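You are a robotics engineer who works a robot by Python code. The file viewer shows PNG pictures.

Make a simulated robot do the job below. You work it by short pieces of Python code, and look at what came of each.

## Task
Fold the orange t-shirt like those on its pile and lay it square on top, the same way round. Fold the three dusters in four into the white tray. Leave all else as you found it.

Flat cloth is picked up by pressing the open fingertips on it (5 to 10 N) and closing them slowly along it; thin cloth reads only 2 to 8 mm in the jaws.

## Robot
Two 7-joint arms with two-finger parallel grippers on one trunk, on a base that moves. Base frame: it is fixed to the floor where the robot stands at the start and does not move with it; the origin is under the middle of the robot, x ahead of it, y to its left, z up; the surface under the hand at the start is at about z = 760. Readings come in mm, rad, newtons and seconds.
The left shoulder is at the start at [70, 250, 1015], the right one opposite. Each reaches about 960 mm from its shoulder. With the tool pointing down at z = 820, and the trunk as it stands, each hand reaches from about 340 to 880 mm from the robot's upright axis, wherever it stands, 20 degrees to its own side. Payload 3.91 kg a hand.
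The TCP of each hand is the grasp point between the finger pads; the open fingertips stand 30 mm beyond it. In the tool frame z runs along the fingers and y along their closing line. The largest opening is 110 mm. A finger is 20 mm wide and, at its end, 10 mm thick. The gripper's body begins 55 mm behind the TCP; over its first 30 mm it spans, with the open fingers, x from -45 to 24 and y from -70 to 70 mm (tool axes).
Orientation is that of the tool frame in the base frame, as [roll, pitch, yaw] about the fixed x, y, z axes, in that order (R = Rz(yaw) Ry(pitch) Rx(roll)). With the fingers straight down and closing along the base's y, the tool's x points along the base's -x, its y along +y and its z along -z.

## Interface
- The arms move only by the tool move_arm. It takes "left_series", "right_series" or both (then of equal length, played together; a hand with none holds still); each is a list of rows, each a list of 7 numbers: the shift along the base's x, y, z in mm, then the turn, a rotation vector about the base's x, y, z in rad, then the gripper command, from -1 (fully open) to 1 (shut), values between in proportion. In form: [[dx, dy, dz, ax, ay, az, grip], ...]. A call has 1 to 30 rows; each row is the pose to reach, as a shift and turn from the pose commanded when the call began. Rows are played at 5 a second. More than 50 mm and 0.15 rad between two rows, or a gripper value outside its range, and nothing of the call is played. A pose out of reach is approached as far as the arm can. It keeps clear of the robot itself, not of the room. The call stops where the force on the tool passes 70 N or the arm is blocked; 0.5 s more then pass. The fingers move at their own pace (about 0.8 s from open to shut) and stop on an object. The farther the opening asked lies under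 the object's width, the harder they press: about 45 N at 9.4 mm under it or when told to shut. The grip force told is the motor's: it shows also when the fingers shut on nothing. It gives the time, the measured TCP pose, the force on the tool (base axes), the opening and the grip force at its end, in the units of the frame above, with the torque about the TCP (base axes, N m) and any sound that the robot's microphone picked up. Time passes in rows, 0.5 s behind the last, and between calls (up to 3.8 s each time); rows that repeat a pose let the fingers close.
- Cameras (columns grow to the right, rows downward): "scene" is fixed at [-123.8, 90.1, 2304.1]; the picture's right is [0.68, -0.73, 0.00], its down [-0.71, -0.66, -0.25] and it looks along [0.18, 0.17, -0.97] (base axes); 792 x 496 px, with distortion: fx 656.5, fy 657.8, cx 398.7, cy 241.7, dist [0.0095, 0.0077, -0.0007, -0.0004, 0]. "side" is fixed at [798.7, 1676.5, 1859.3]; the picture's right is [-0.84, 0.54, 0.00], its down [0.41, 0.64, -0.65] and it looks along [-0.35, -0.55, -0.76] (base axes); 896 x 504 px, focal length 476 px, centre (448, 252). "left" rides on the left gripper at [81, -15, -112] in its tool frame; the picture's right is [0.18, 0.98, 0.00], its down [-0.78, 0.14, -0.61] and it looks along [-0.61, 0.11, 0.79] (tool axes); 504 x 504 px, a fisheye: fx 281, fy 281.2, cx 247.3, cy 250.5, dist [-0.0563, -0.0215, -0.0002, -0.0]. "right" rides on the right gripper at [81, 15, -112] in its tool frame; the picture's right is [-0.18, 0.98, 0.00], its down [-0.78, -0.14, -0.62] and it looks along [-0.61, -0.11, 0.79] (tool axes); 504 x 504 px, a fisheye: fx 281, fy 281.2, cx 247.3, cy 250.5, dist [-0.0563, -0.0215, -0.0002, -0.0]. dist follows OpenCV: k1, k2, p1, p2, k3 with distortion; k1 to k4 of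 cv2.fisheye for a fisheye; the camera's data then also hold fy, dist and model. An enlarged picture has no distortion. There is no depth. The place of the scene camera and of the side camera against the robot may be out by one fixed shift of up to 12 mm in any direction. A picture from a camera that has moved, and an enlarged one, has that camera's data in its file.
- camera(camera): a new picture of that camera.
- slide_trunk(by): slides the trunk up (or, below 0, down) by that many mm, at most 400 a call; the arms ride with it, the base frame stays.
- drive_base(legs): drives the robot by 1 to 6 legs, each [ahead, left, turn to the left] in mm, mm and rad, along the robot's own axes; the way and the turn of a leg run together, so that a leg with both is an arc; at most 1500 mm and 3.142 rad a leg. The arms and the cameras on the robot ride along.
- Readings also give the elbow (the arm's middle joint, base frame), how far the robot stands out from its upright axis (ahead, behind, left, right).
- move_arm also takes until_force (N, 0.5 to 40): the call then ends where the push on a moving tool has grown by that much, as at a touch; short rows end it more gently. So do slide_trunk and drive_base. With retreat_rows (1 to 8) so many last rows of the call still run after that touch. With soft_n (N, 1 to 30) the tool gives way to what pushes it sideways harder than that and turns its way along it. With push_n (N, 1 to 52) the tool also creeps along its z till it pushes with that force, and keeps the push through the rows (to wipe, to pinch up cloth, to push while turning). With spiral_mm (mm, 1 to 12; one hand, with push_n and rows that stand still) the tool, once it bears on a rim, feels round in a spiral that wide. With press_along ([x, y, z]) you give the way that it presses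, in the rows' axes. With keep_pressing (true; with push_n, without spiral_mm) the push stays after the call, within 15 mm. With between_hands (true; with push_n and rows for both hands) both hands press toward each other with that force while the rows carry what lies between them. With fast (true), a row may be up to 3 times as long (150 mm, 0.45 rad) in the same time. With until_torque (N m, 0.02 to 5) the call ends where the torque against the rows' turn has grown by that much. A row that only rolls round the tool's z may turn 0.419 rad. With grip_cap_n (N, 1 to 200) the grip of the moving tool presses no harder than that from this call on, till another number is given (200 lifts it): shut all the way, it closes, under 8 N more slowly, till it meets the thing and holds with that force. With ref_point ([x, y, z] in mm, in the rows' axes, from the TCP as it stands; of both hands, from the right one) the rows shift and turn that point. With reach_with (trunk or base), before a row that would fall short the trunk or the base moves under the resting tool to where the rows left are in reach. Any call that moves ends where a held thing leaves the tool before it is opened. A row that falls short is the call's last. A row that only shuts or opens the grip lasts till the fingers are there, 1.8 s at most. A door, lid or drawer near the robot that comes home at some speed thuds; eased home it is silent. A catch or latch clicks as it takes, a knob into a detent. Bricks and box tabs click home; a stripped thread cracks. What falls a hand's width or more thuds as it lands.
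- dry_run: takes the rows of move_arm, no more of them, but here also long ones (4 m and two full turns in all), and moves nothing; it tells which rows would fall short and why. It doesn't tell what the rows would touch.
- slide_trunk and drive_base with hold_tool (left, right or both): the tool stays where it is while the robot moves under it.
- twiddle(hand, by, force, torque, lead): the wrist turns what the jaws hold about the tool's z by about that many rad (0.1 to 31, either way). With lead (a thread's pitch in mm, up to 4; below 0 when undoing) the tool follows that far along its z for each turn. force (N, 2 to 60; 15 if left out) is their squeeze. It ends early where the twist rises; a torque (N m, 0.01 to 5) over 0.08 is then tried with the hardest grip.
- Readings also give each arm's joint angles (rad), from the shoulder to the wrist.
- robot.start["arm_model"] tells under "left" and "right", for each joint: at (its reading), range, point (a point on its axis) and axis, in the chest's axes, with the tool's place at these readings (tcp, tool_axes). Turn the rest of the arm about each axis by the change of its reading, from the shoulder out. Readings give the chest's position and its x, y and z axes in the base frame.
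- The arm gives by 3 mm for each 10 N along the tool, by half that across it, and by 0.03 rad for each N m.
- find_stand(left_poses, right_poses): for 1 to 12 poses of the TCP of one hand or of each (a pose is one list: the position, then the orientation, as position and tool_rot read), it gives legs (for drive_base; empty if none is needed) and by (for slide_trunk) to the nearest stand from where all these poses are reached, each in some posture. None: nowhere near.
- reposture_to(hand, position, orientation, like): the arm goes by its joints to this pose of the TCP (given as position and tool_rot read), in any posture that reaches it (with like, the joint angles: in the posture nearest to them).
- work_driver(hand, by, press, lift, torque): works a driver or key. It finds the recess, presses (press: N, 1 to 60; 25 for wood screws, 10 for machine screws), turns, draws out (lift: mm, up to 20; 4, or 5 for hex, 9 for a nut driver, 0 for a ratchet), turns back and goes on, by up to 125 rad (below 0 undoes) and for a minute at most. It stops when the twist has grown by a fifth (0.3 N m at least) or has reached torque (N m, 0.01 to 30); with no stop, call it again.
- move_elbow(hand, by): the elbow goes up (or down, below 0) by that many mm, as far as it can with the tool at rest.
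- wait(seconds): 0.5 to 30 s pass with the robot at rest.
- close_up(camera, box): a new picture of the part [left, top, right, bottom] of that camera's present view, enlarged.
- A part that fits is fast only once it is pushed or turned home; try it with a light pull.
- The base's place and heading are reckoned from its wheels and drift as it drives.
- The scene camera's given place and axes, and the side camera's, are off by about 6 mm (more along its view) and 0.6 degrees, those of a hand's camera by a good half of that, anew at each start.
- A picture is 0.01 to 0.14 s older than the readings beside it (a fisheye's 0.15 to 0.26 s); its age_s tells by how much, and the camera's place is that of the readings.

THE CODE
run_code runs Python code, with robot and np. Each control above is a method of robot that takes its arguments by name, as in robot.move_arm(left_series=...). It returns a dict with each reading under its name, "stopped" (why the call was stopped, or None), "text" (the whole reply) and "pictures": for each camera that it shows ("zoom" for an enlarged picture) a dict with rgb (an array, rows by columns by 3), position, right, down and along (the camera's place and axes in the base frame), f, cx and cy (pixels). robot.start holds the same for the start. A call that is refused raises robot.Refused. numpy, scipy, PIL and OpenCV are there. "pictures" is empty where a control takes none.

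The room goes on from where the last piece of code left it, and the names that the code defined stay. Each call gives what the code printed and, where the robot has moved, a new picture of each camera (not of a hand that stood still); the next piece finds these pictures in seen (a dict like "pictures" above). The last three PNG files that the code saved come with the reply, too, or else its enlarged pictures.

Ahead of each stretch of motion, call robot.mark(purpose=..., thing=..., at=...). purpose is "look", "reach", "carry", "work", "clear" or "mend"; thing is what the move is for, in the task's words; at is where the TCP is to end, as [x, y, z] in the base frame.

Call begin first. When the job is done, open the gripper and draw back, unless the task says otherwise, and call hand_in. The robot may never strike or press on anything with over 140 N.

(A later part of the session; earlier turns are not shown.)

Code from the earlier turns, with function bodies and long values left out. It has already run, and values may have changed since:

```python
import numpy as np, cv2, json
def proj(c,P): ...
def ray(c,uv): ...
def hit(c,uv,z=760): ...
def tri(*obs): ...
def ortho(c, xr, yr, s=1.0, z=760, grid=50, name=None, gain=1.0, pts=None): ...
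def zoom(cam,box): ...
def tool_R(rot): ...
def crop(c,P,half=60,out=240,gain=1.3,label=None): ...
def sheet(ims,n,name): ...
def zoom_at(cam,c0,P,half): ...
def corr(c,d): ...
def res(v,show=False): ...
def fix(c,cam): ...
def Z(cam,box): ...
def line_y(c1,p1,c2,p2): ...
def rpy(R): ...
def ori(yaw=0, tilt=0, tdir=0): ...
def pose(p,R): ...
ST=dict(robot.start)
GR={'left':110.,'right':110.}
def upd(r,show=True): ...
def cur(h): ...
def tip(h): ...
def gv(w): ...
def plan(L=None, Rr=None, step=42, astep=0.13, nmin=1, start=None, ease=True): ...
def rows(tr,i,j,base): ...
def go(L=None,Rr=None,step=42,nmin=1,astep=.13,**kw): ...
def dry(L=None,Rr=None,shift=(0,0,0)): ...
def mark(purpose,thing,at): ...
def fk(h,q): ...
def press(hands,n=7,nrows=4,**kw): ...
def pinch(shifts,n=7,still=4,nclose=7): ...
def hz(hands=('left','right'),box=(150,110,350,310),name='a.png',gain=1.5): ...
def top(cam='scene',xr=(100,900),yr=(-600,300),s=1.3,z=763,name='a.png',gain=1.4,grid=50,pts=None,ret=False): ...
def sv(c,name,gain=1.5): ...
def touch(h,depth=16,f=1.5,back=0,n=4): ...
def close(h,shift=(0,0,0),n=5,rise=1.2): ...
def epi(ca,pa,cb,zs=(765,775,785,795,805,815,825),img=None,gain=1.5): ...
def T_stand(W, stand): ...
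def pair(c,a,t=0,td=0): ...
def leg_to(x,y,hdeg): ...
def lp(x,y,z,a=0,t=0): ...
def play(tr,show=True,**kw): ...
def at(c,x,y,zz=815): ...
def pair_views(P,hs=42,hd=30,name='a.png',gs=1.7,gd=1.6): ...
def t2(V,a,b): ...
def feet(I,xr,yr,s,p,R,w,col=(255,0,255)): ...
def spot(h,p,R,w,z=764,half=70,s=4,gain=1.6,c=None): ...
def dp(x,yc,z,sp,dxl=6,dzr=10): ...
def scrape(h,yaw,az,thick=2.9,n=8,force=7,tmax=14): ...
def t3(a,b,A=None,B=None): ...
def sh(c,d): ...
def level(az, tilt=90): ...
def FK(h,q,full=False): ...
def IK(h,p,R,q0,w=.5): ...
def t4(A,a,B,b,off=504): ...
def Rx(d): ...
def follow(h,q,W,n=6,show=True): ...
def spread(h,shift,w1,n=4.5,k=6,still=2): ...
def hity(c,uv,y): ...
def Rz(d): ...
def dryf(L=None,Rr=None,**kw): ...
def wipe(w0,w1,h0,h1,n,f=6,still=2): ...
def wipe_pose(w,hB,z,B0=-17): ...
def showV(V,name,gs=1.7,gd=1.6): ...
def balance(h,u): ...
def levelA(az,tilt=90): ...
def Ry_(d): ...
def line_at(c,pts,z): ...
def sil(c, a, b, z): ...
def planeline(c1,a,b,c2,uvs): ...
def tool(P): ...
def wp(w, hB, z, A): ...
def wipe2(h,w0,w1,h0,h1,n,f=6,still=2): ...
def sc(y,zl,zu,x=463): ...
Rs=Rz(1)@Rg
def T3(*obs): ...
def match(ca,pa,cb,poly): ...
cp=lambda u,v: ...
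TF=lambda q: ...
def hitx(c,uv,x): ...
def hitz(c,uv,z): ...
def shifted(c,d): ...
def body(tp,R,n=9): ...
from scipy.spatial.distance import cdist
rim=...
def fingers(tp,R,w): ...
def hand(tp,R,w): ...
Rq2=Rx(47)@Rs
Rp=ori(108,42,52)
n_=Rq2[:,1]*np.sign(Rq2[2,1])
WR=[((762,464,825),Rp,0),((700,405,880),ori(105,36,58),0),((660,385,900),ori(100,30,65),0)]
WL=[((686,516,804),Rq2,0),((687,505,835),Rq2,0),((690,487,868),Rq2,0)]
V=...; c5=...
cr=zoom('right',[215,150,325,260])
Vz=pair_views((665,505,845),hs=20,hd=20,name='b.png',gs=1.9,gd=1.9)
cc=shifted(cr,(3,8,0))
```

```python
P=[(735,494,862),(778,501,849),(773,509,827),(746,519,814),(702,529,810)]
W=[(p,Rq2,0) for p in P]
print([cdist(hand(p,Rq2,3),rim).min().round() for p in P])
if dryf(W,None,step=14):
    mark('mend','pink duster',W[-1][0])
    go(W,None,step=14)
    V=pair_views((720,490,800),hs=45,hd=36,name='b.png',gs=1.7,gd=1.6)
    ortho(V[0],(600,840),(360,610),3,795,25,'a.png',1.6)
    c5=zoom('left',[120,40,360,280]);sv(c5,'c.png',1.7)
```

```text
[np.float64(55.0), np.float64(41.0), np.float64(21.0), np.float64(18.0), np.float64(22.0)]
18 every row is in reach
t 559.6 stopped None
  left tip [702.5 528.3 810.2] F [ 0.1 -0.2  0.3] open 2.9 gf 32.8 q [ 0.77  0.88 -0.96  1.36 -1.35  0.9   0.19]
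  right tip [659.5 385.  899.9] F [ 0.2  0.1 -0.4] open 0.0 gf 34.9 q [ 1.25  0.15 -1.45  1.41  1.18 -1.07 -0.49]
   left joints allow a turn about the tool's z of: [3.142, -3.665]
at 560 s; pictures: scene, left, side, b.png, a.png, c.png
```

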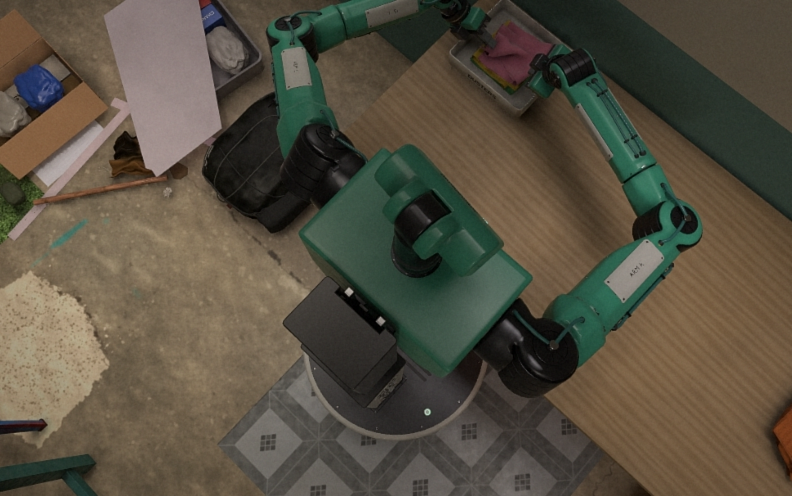

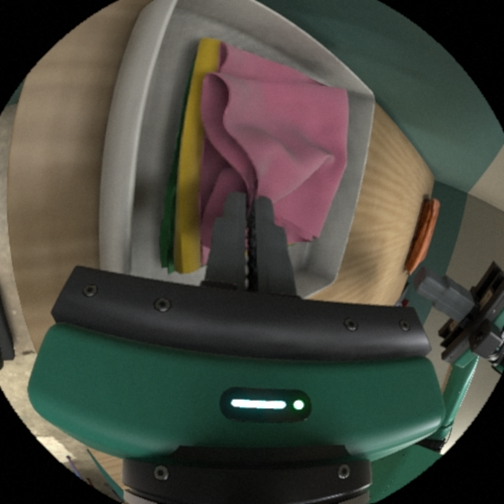

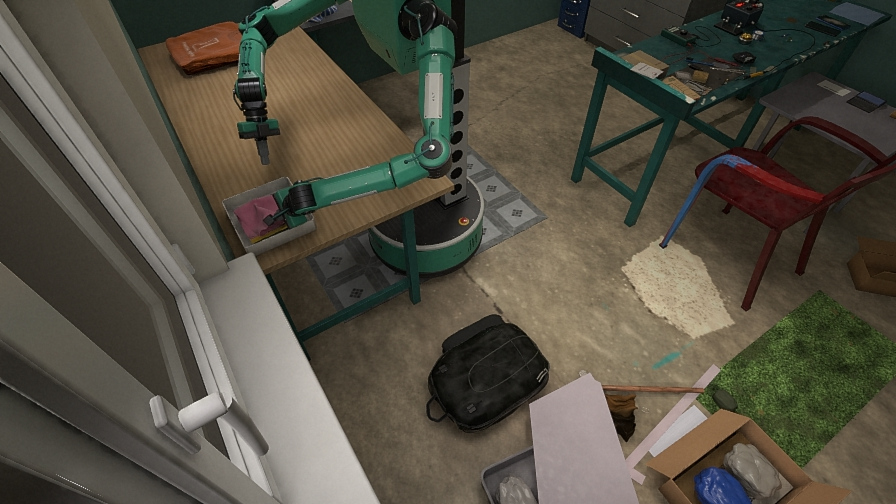

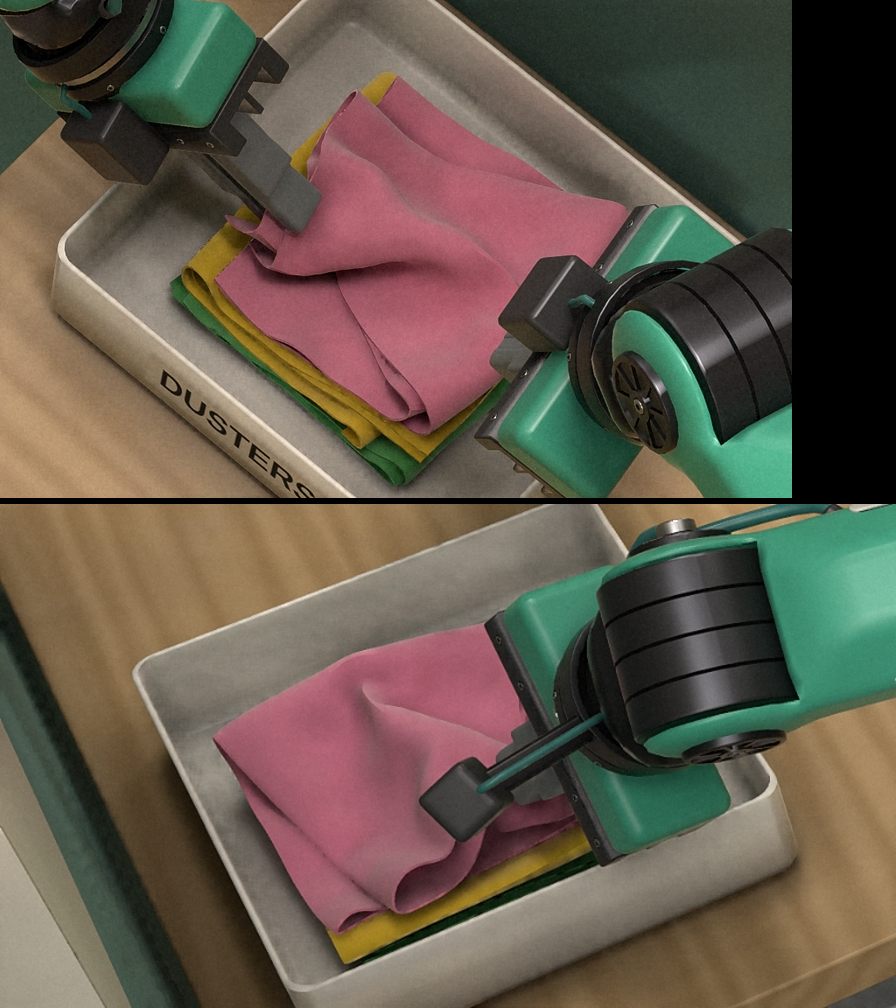

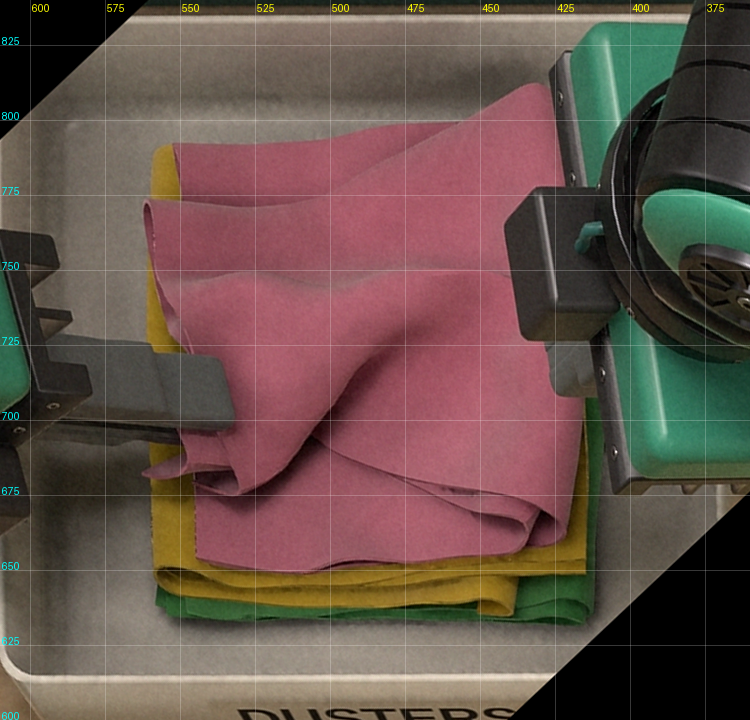

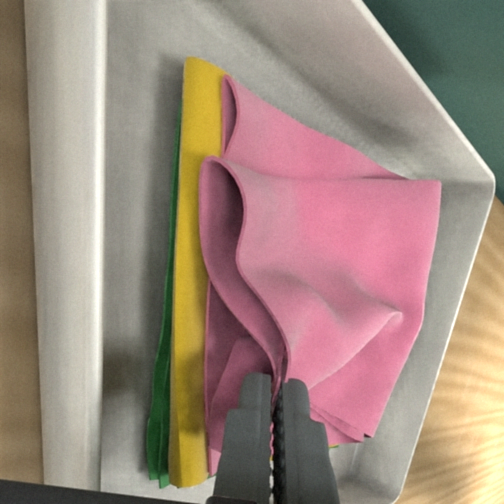

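```python
Rr0=ori(188,76,8)
WR=[((615,405,895),ori(135,45,42),20),((585,455,868),ori(175,68,16),40),((590,481,852),Rr0,42)]
WL=[((698,520,822),Rq2,0),((692,503,846),Rq2,0),((689,487,868),Rq2,0)]
Rr1=ori(235,52,6)
more=[((656,488,838),Rr0,42),((665,505,835),ori(210,65,8),0),((672,522,800),Rr1,0)]
follow('right',np.array(ST['right_joint angles']),WR+more)
print(Rr0.round(2),Rr1.round(2))
dryf(WL+[WL[-1],((782,505,835),Rq2,0),((785,525,805),Rq2,0)],WR+more,step=30)
print('hands',cdist(hand((656,488,838),Rr0,42),hand((689,487,868),Rq2,3)).min().round(),cdist(hand((672,522,800),Rr1,3),hand((780,525,805),Rq2,3)).min().round())
rimR=rim+[-10,-4,2]
print('rim',[cdist(hand(*w),rimR).min().round() for w in WR+more],'low',[hand(*w)[:,2].min().round() for w in WR+more])
```

```text
[615. 405. 895.] [ 1.28  0.17 -1.67  1.68  0.59 -0.97 -0.56] 0.0 [ 473.  -66. 1099.]
    [585. 455. 868.] [ 1.35 -0.21 -2.1   1.55  0.13 -1.42 -0.75] 0.0 [ 469.   81. 1123.]
    [590. 481. 852.] [ 1.3  -0.39 -2.22  1.31  0.14 -1.54 -0.98] 0.0 [ 439.  148. 1109.]
    [656. 488. 838.] [ 1.26 -0.39 -2.2   1.1   0.1  -1.35 -1.02] 0.0 [ 434.  148. 1094.]
    [665. 505. 835.] [ 1.26 -0.39 -2.08  1.05  0.26 -1.23 -1.58] 0.0 [ 435.  149. 1097.]
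    [672. 522. 800.] [ 0.97 -0.39 -1.57  0.86  0.07 -1.16 -2.51] 4.4 [ 390.  151. 1012.]
[[ 0.24  0.14  0.96]
 [ 0.03 -0.99  0.14]
 [ 0.97  0.   -0.24]] [[ 0.32  0.53  0.78]
 [ 0.79 -0.6   0.08]
 [ 0.52  0.59 -0.62]]
33 right hand would fall short: row 28, 29, 30 (row 28: the arm would meet the robot's body; short by 6.0 mm and 0.07 rad; the last pose is in reach with the trunk moved by -50.0 mm; with reach_with the robot looks for a place from which the rows are in reach)
hands 27.0 67.0
rim [np.float64(68.0), np.float64(43.0), np.float64(34.0), np.float64(28.0), np.float64(33.0), np.float64(16.0)] low [np.float64(878.0), np.float64(838.0), np.float64(829.0), np.float64(815.0), np.float64(809.0), np.float64(787.0)]
at 560 s; pictures: scene, side
```

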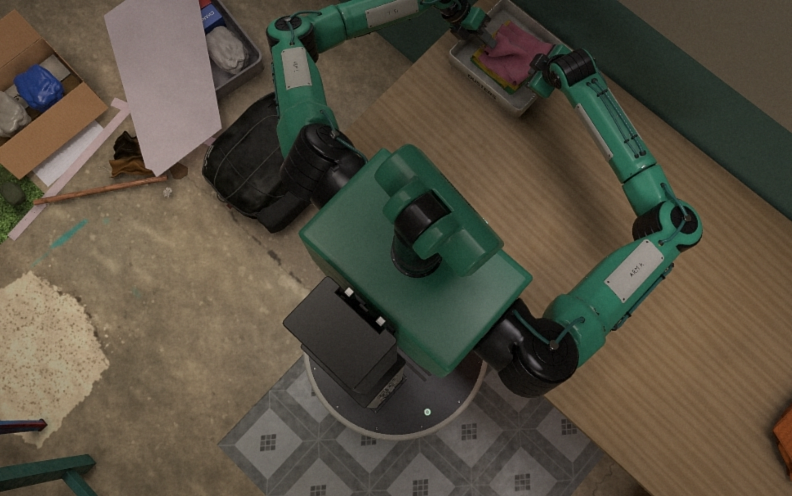

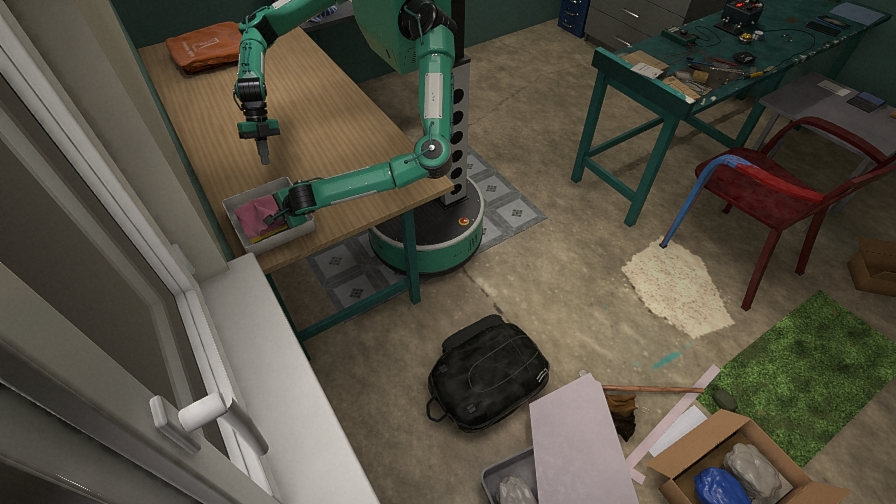

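```python
for az0,Rr1 in [(15,ori(240,52,22)),(15,ori(235,54,20)),(18,ori(245,52,28))]:
    Rr0=levelA(az0,81)
    WR=[((615,405,895),ori(138,46,45),20),((583,445,868),ori(182,72,22),40),((590,470,850),Rr0,42)]
    more=[((656,488,838),Rr0,42),((665,505,835),ori(218,68,18),0),((672,524,800),Rr1,0)]
    follow('right',np.array(ST['right_joint angles']),WR+more)
    dryf(WL+[WL[-1],((782,505,835),Rq2,0),((785,525,805),Rq2,0)],WR+more,step=36,astep=.14)
    print('rim',[cdist(hand(*w),rimR).min().round() for w in WR+more],'low',[hand(*w)[:,2].min().round() for w in WR+more])
```

```text
[615. 405. 895.] [ 1.27  0.18 -1.67  1.68  0.59 -0.93 -0.61] 0.0 [ 471.  -73. 1096.]
    [583. 445. 868.] [ 1.32 -0.13 -2.1   1.61 -0.05 -1.37 -0.79] 0.0 [ 472.   50. 1109.]
    [590. 470. 850.] [ 1.28 -0.31 -2.24  1.39 -0.06 -1.51 -0.97] 0.0 [ 449.  118. 1097.]
    [656. 488. 838.] [ 1.25 -0.35 -2.24  1.14 -0.06 -1.31 -0.96] 0.0 [ 440.  132. 1090.]
    [665. 505. 835.] [ 1.38 -0.38 -2.25  1.15  0.23 -1.1  -1.39] 0.0 [ 449.  142. 1134.]
    [672. 524. 800.] [ 1.35 -0.39 -2.18  0.99  0.55 -0.85 -2.04] 0.0 [ 444.  148. 1126.]
34 every row is in reach
rim [np.float64(68.0), np.float64(42.0), np.float64(30.0), np.float64(20.0), np.float64(29.0), np.float64(14.0)] low [np.float64(878.0), np.float64(831.0), np.float64(819.0), np.float64(807.0), np.float64(805.0), np.float64(787.0)]
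    [615. 405. 895.] [ 1.27  0.18 -1.67  1.68  0.59 -0.93 -0.61] 0.0 [ 471.  -73. 1096.]
    [583. 445. 868.] [ 1.32 -0.13 -2.1   1.61 -0.05 -1.37 -0.79] 0.0 [ 472.   50. 1109.]
    [590. 470. 850.] [ 1.28 -0.31 -2.24  1.39 -0.06 -1.51 -0.97] 0.0 [ 449.  118. 1097.]
    [656. 488. 838.] [ 1.25 -0.35 -2.24  1.14 -0.06 -1.31 -0.96] 0.0 [ 440.  132. 1090.]
    [665. 505. 835.] [ 1.38 -0.38 -2.25  1.15  0.23 -1.1  -1.39] 0.0 [ 449.  142. 1134.]
    [672. 524. 800.] [ 1.32 -0.39 -2.15  0.98  0.48 -0.9  -1.96] 0.0 [ 441.  149. 1115.]
33 every row is in reach
rim [np.float64(68.0), np.float64(42.0), np.float64(30.0), np.float64(20.0), np.float64(29.0), np.float64(13.0)] low [np.float64(878.0), np.float64(831.0), np.float64(819.0), np.float64(807.0), np.float64(805.0), np.float64(787.0)]
    [615. 405. 895.] [ 1.27  0.18 -1.67  1.68  0.59 -0.93 -0.61] 0.0 [ 471.  -73. 1096.]
    [583. 445. 868.] [ 1.32 -0.13 -2.1   1.61 -0.05 -1.37 -0.79] 0.0 [ 472.   50. 1109.]
    [590. 470. 850.] [ 1.3  -0.29 -2.25  1.41 -0.09 -1.47 -0.96] 0.0 [ 453.  111. 1102.]
    [656. 488. 838.] [ 1.27 -0.33 -2.25  1.17 -0.09 -1.27 -0.95] 0.0 [ 445.  124. 1094.]
    [665. 505. 835.] [ 1.38 -0.38 -2.26  1.15  0.24 -1.09 -1.38] 0.0 [ 449.  143. 1135.]
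    [672. 524. 800.] [ 1.42 -0.39 -2.28  1.03  0.57 -0.72 -1.98] 0.0 [ 450.  147. 1148.]
34 every row is in reach
rim [np.float64(68.0), np.float64(42.0), np.float64(30.0), np.float64(15.0), np.float64(29.0), np.float64(11.0)] low [np.float64(878.0), np.float64(831.0), np.float64(819.0), np.float64(807.0), np.float64(805.0), np.float64(788.0)]
at 560 s; pictures: scene, side
```

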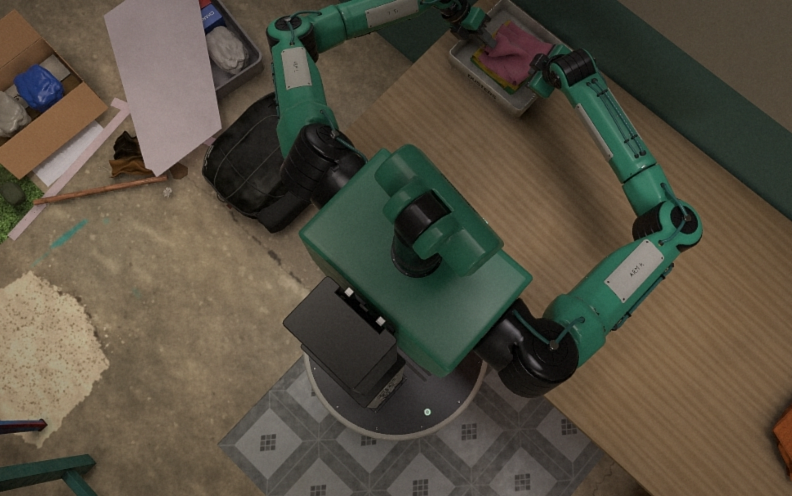

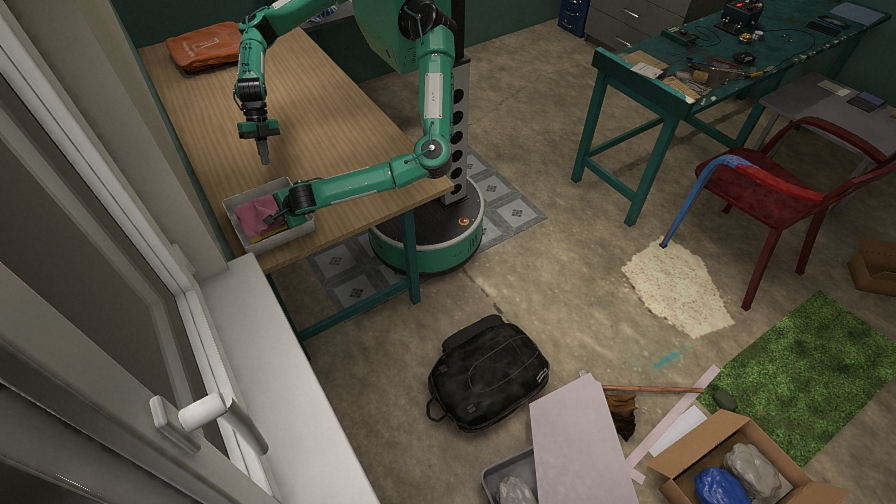

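```python
Rr0=levelA(15,81);Rr1=ori(240,52,22)
WR=[((615,405,895),ori(138,46,45),20),((585,447,870),ori(182,72,22),40),((598,472,850),Rr0,42)]
if dryf(WL,WR,step=24):
    mark('mend','pink duster',(656,488,838))
    go(WL,WR,step=24)
    Vz=pair_views((670,500,845),hs=28,hd=28,name='b.png',gs=1.9,gd=1.9)
    cr=zoom('right',[170,100,340,270]);sv(cr,'a.png',1.6)
```

```text
22 every row is in reach
t 564.8 stopped None
  left tip [688.4 487.7 867.8] F [-0.1 -0.1 -0.1] open 2.9 gf 32.3 q [ 0.83  0.92 -0.98  1.53 -1.42  0.92  0.4 ]
  right tip [598.9 471.5 849.2] F [-2.5  2.9  2. ] open 41.0 gf 0.0 q [ 1.16 -0.23 -2.08  1.38 -0.23 -1.47 -1.13]
   left joints allow a turn about the tool's z of: [3.316, -2.618] | right joints allow a turn about the tool's z of: [3.665, -2.094]
at 565 s; pictures: scene, right, left, side, b.png, a.png
```

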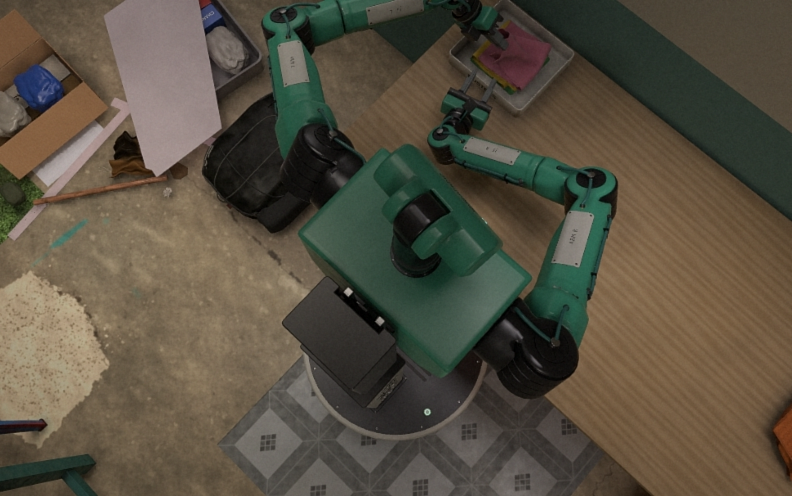

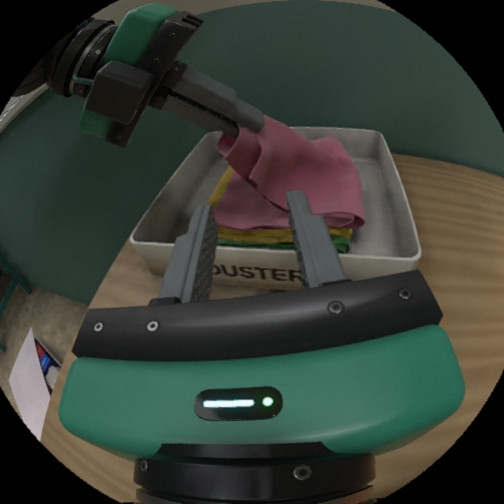

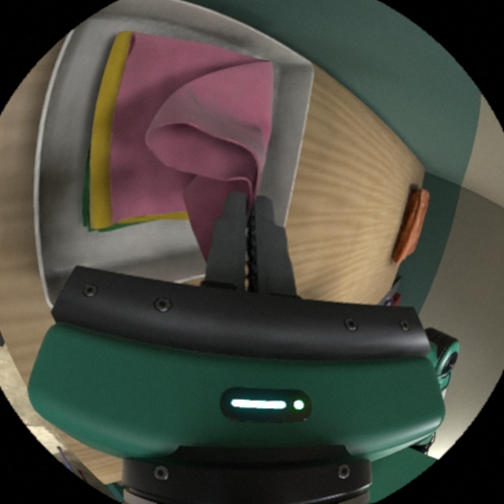

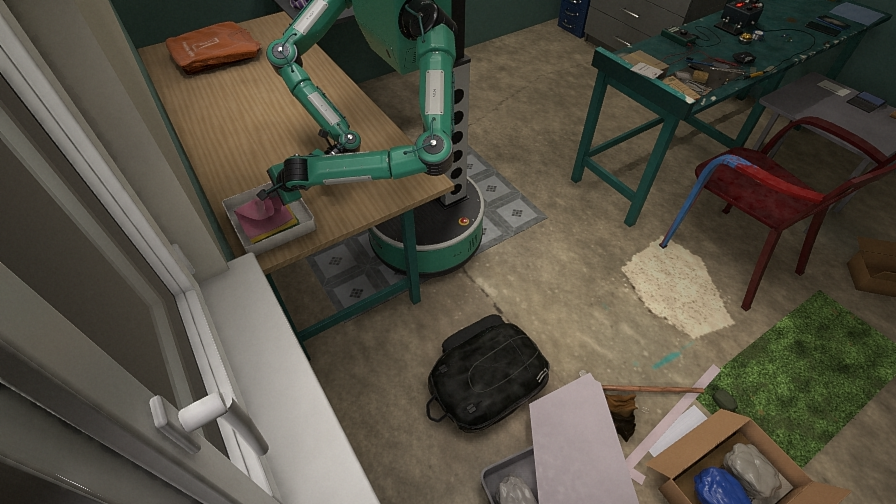

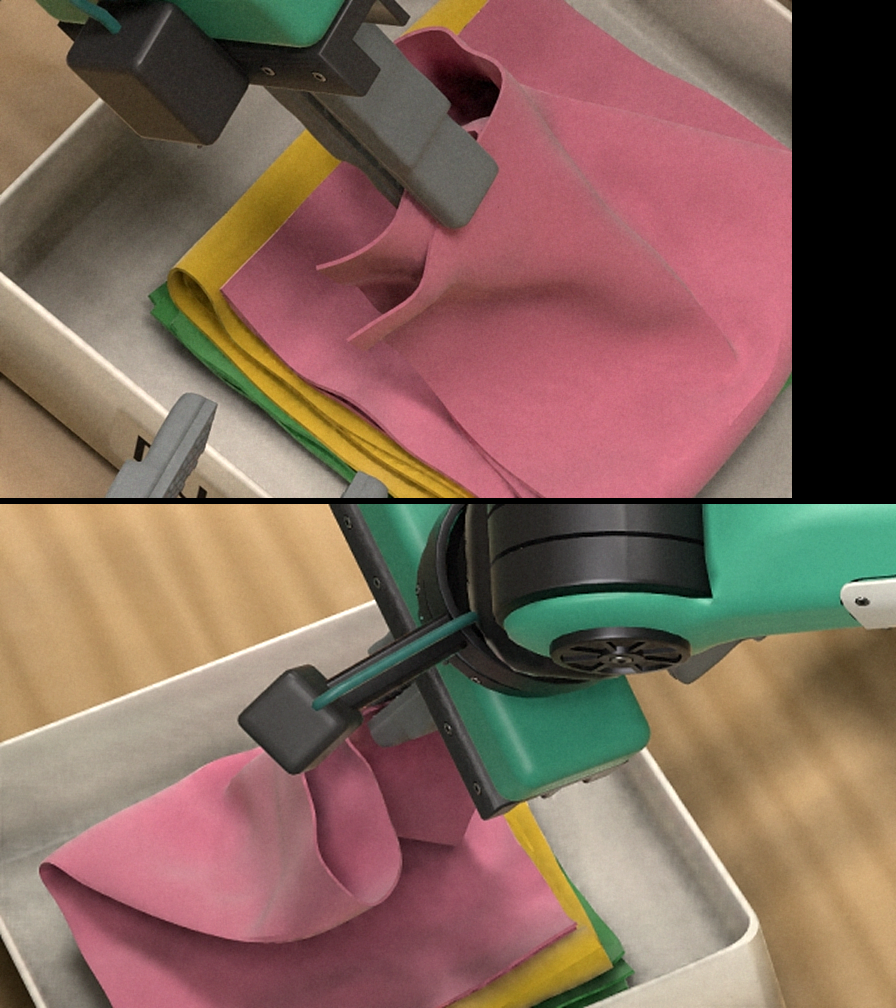

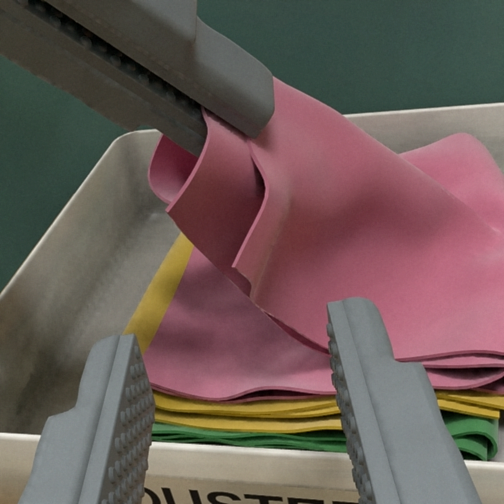

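```python
c6=zoom('right',[205,115,305,215]);sv(c6,'a.png',1.9)
Vy=pair_views((652,490,840),hs=15,hd=20,name='b.png',gs=1.9,gd=1.9)
cc=shifted(cr,(3,8,0))
print('outer',T3((cc,(232,266)),(Vz[0],(349,341))),'inner',T3((cc,(167,210)),(Vz[0],(317,268))),'tail',T3((cc,(150,388)),(Vz[0],(222,290))))
print('Rfinger',T3((cc,(135,337)),(Vz[0],(215,402))),tip('right')+cur('right')[1]@[10,-20.5,0],tip('right')+cur('right')[1]@[10,20.5,0])
```

```text
outer (array([640.6, 490. , 846.4]), array([2.3, 2.3])) inner (array([643.8, 506.6, 861.6]), array([2.7, 2.7])) tail (array([669.9, 547.3, 768.9]), array([4.8, 4.8]))
Rfinger (array([597.7, 502. , 855.3]), array([2.7, 2.7])) [595.0925526  491.73401839 859.02692275] [605.77420759 452.1499886  859.10958223]
at 565 s; pictures: a.png, b.png
```

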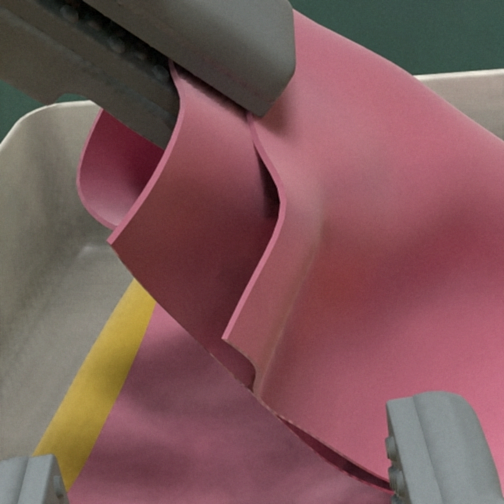

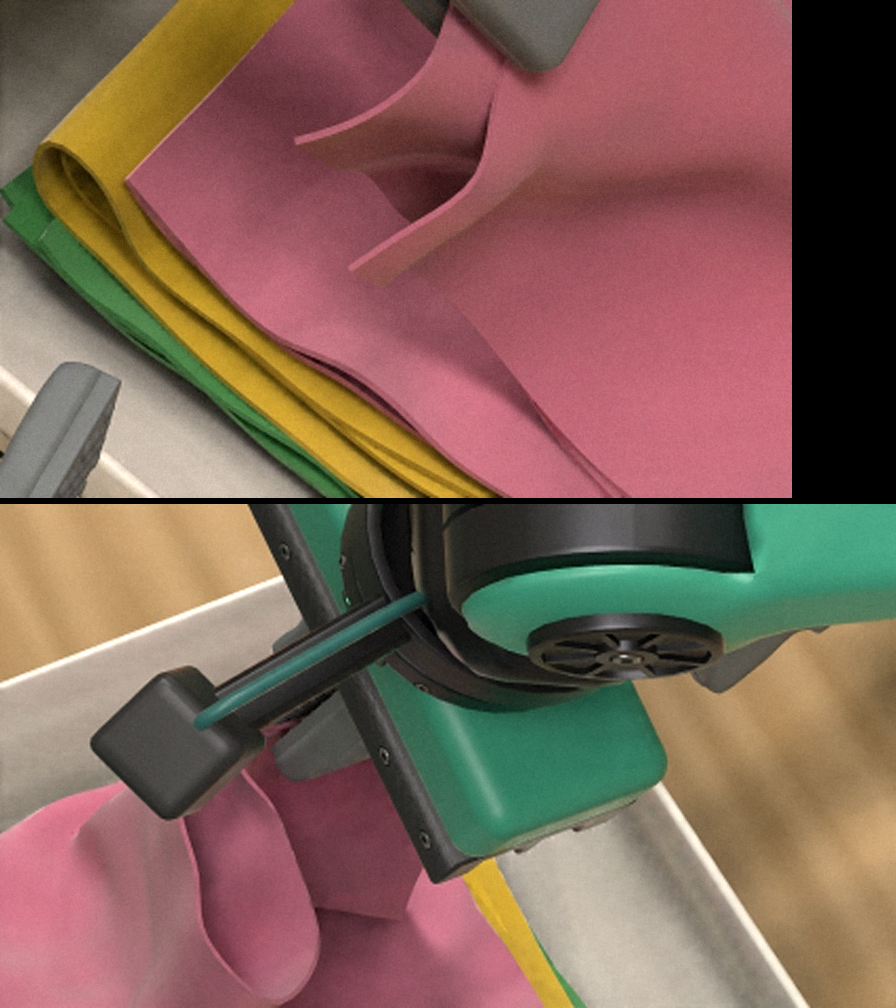

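```python
Rr0=levelA(10,82)
WR=[((622,484,851),Rr0,37),((662,491.5,849),Rr0,35)]
print(cdist(hand(*WR[-1]),hand(tip('left'),Rq2,3)).min().round(1),cdist(hand(WR[-1][0],Rr0,3),hand(tip('left'),Rq2,3)).min().round(1))
if dryf(None,WR,step=12):
    mark('mend','pink duster',WR[-1][0])
    go(None,WR,step=12)
    Vz=pair_views((665,495,850),hs=20,hd=28,name='b.png',gs=1.9,gd=1.9)
    cr=zoom('right',[170,110,340,280]);sv(cr,'a.png',1.8)
```

```text
15.9 15.2
6 every row is in reach
t 566.9 stopped None
  left tip [688.6 487.8 868.2] F [ 0.1 -0.1  0.4] open 2.9 gf 33.1 q [ 0.83  0.92 -0.98  1.53 -1.42  0.92  0.4 ]
  right tip [661.6 491.5 849.1] F [-2.6  3.1  2. ] open 35.3 gf 0.1 q [ 1.11 -0.31 -2.01  1.09 -0.24 -1.36 -1.15]
   right joints allow a turn about the tool's z of: [2.793, -1.047]
at 567 s; pictures: scene, right, side, b.png, a.png
```

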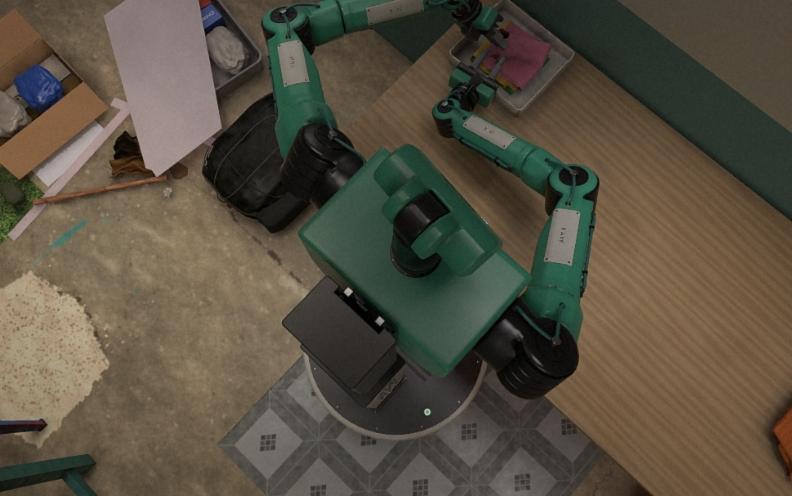

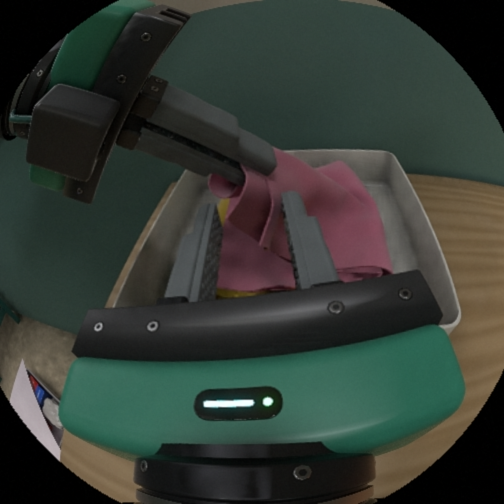

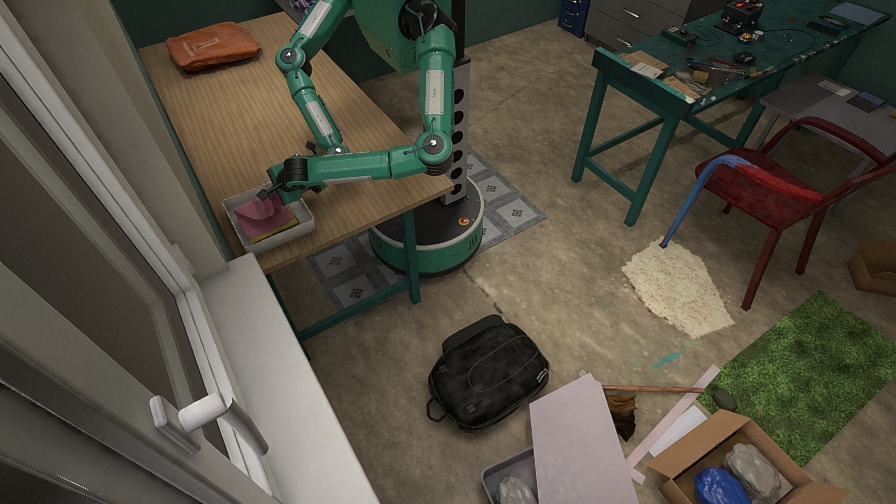

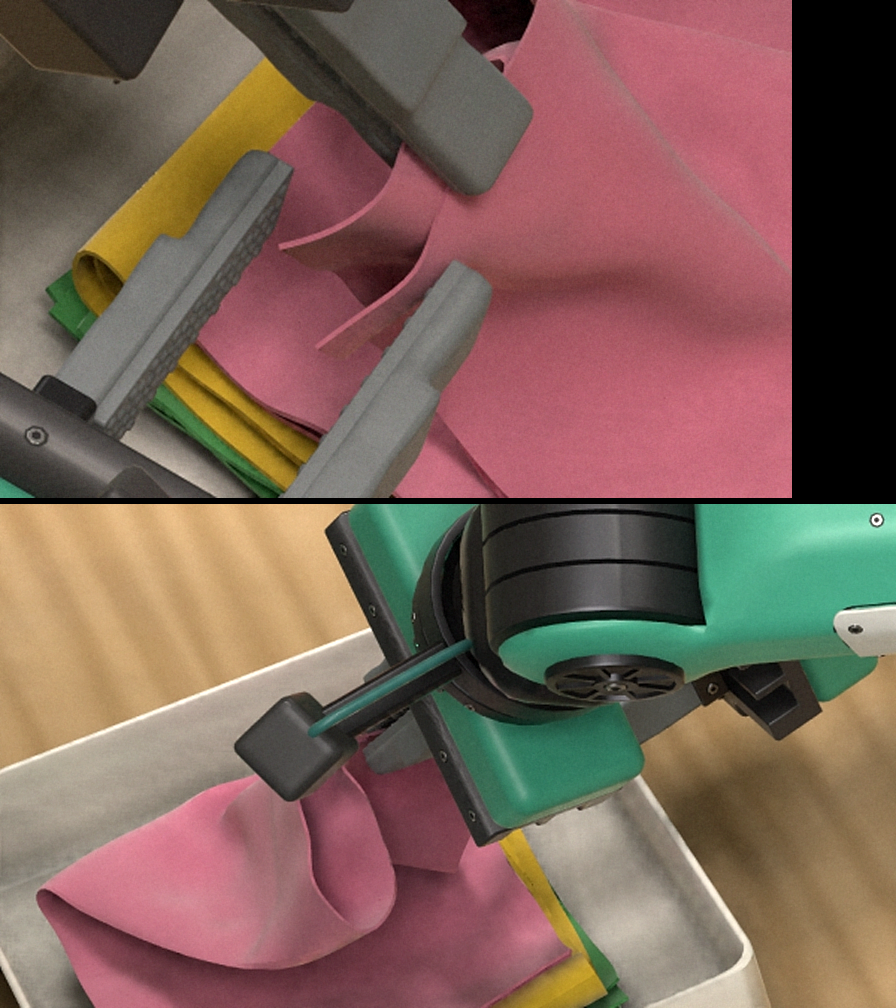

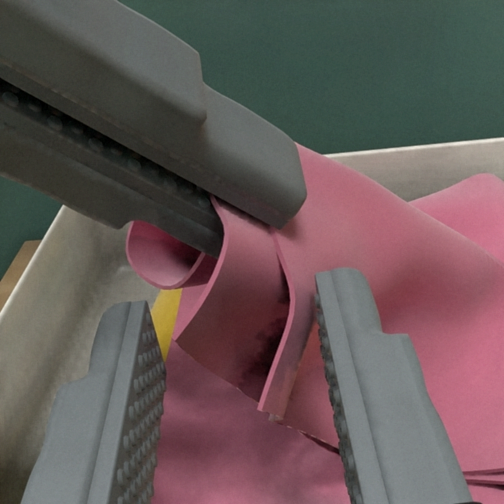

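```python
r=close('right',shift=(3,-1.5,0),n=4,rise=0)
Vz=pair_views((675,495,850),hs=26,hd=28,name='b.png',gs=1.9,gd=1.9)
cr=zoom('right',[180,120,320,260]);sv(cr,'a.png',1.9)
c5=zoom('left',[120,70,340,290]);sv(c5,'c.png',1.7)
```

```text
t 568.9 stopped None
  left tip [688.8 488.2 868.2] F [1.  1.5 0.2] open 2.9 gf 32.8 q [ 0.83  0.92 -0.98  1.53 -1.42  0.92  0.4 ]
  right tip [664.2 490.1 848.8] F [-3.3  1.4  2.1] open 2.2 gf 45.2 q [ 1.11 -0.31 -2.01  1.09 -0.24 -1.35 -1.15]
   right joints allow a turn about the tool's z of: [2.793, -1.92]
at 569 s; pictures: scene, right, side, b.png, a.png, c.png
```

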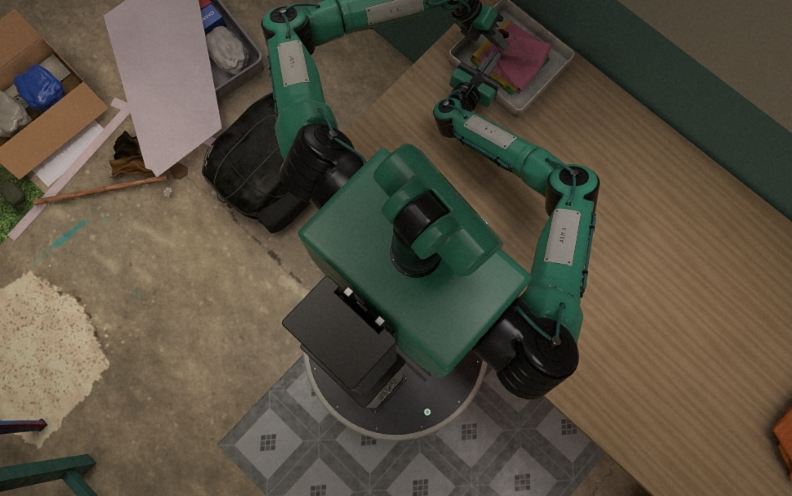

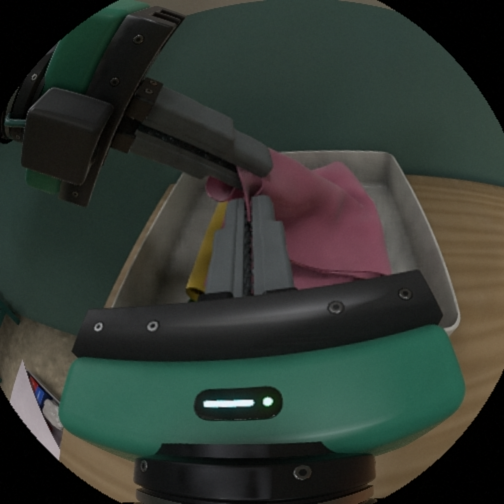

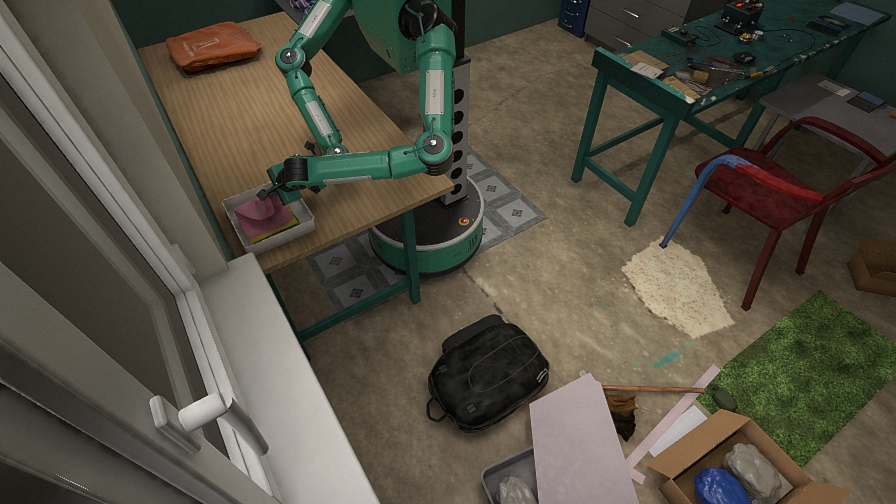

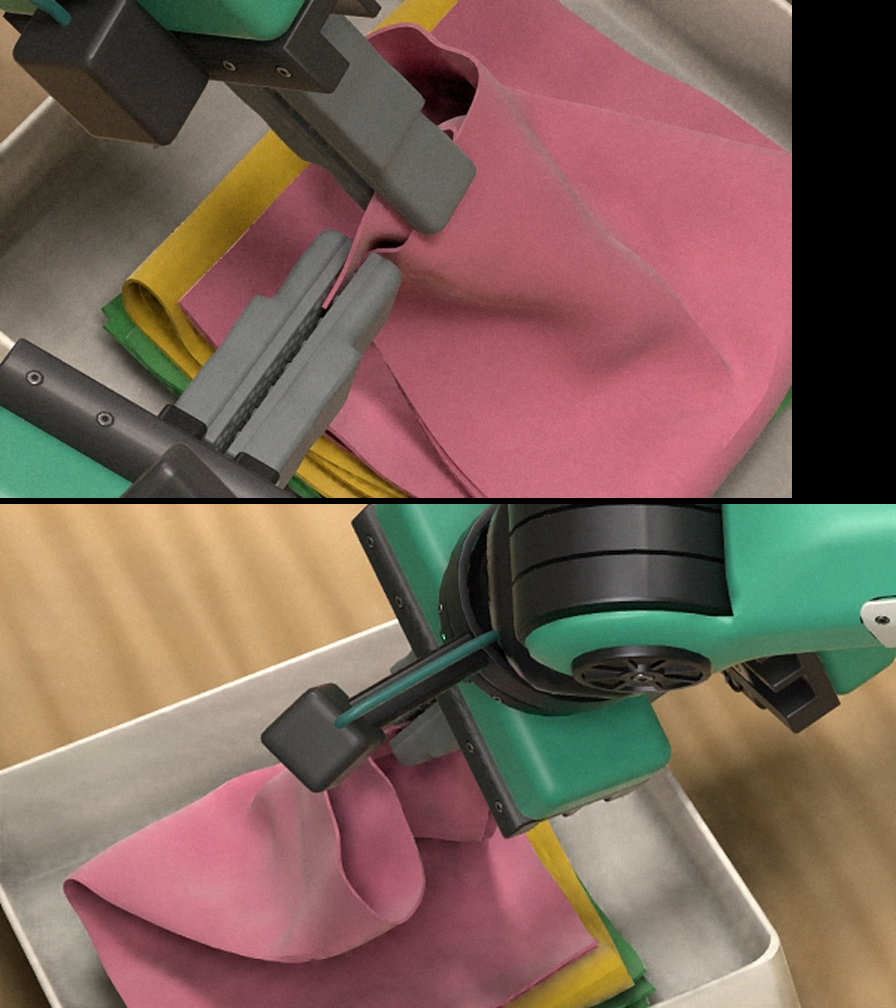

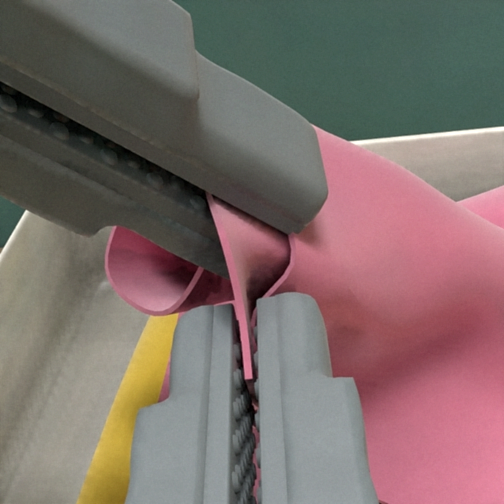

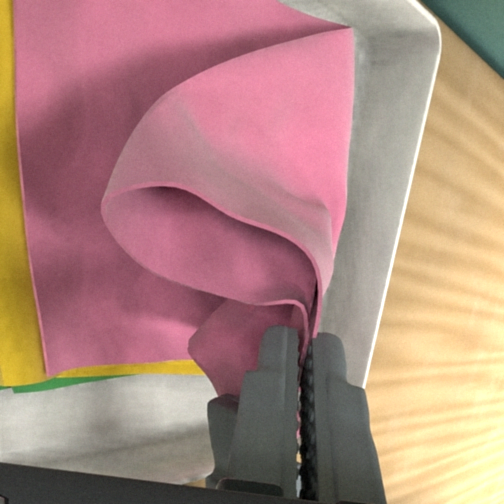

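```python
def lf(x,y,z,th,w):
    R=Rx(th)@Rs;n=R[:,1]*np.sign(R[2,1]);return (np.array([x,y,z],float)+n*w/2,R,w)
W=[lf(689,487,866,47,16),lf(701,482,863,44,22),lf(722,475,862,35,24),lf(742,471,862,29,24)]
Rh=hand(tip('right'),cur('right')[1],3)
print([cdist(hand(*w),Rh).min().round() for w in W],[cdist(hand(*w),rim).min().round() for w in W])
if dryf(W+[lf(775,468,862,27,24)],None,step=8):
    mark('mend','pink duster',lf(772,468,862,27,24)[0])
    GR['left']=8.
    go(W,None,step=9,astep=.06)
    Vz=pair_views((715,490,850),hs=34,hd=30,name='b.png',gs=1.8,gd=1.8)
    cr=zoom('right',[170,90,340,260]);sv(cr,'a.png',1.9)
    c5=zoom('left',[120,70,340,290]);sv(c5,'c.png',1.7)
```

```text
[np.float64(14.0), np.float64(23.0), np.float64(40.0), np.float64(40.0)] [np.float64(64.0), np.float64(61.0), np.float64(55.0), np.float64(49.0)]
14 every row is in reach
t 570.9 stopped None
  left tip [742.5 464.3 872.9] F [0.  0.3 0.2] open 24.1 gf 0.0 q [ 0.79  0.74 -0.84  1.24 -1.12  0.97  0.11]
  right tip [664.6 490.4 848.7] F [-2.4  2.9  2.2] open 2.2 gf 45.0 q [ 1.11 -0.31 -2.01  1.09 -0.24 -1.35 -1.15]
   left joints allow a turn about the tool's z of: [3.142, -3.84]
at 571 s; pictures: scene, left, side, b.png, a.png, c.png
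```

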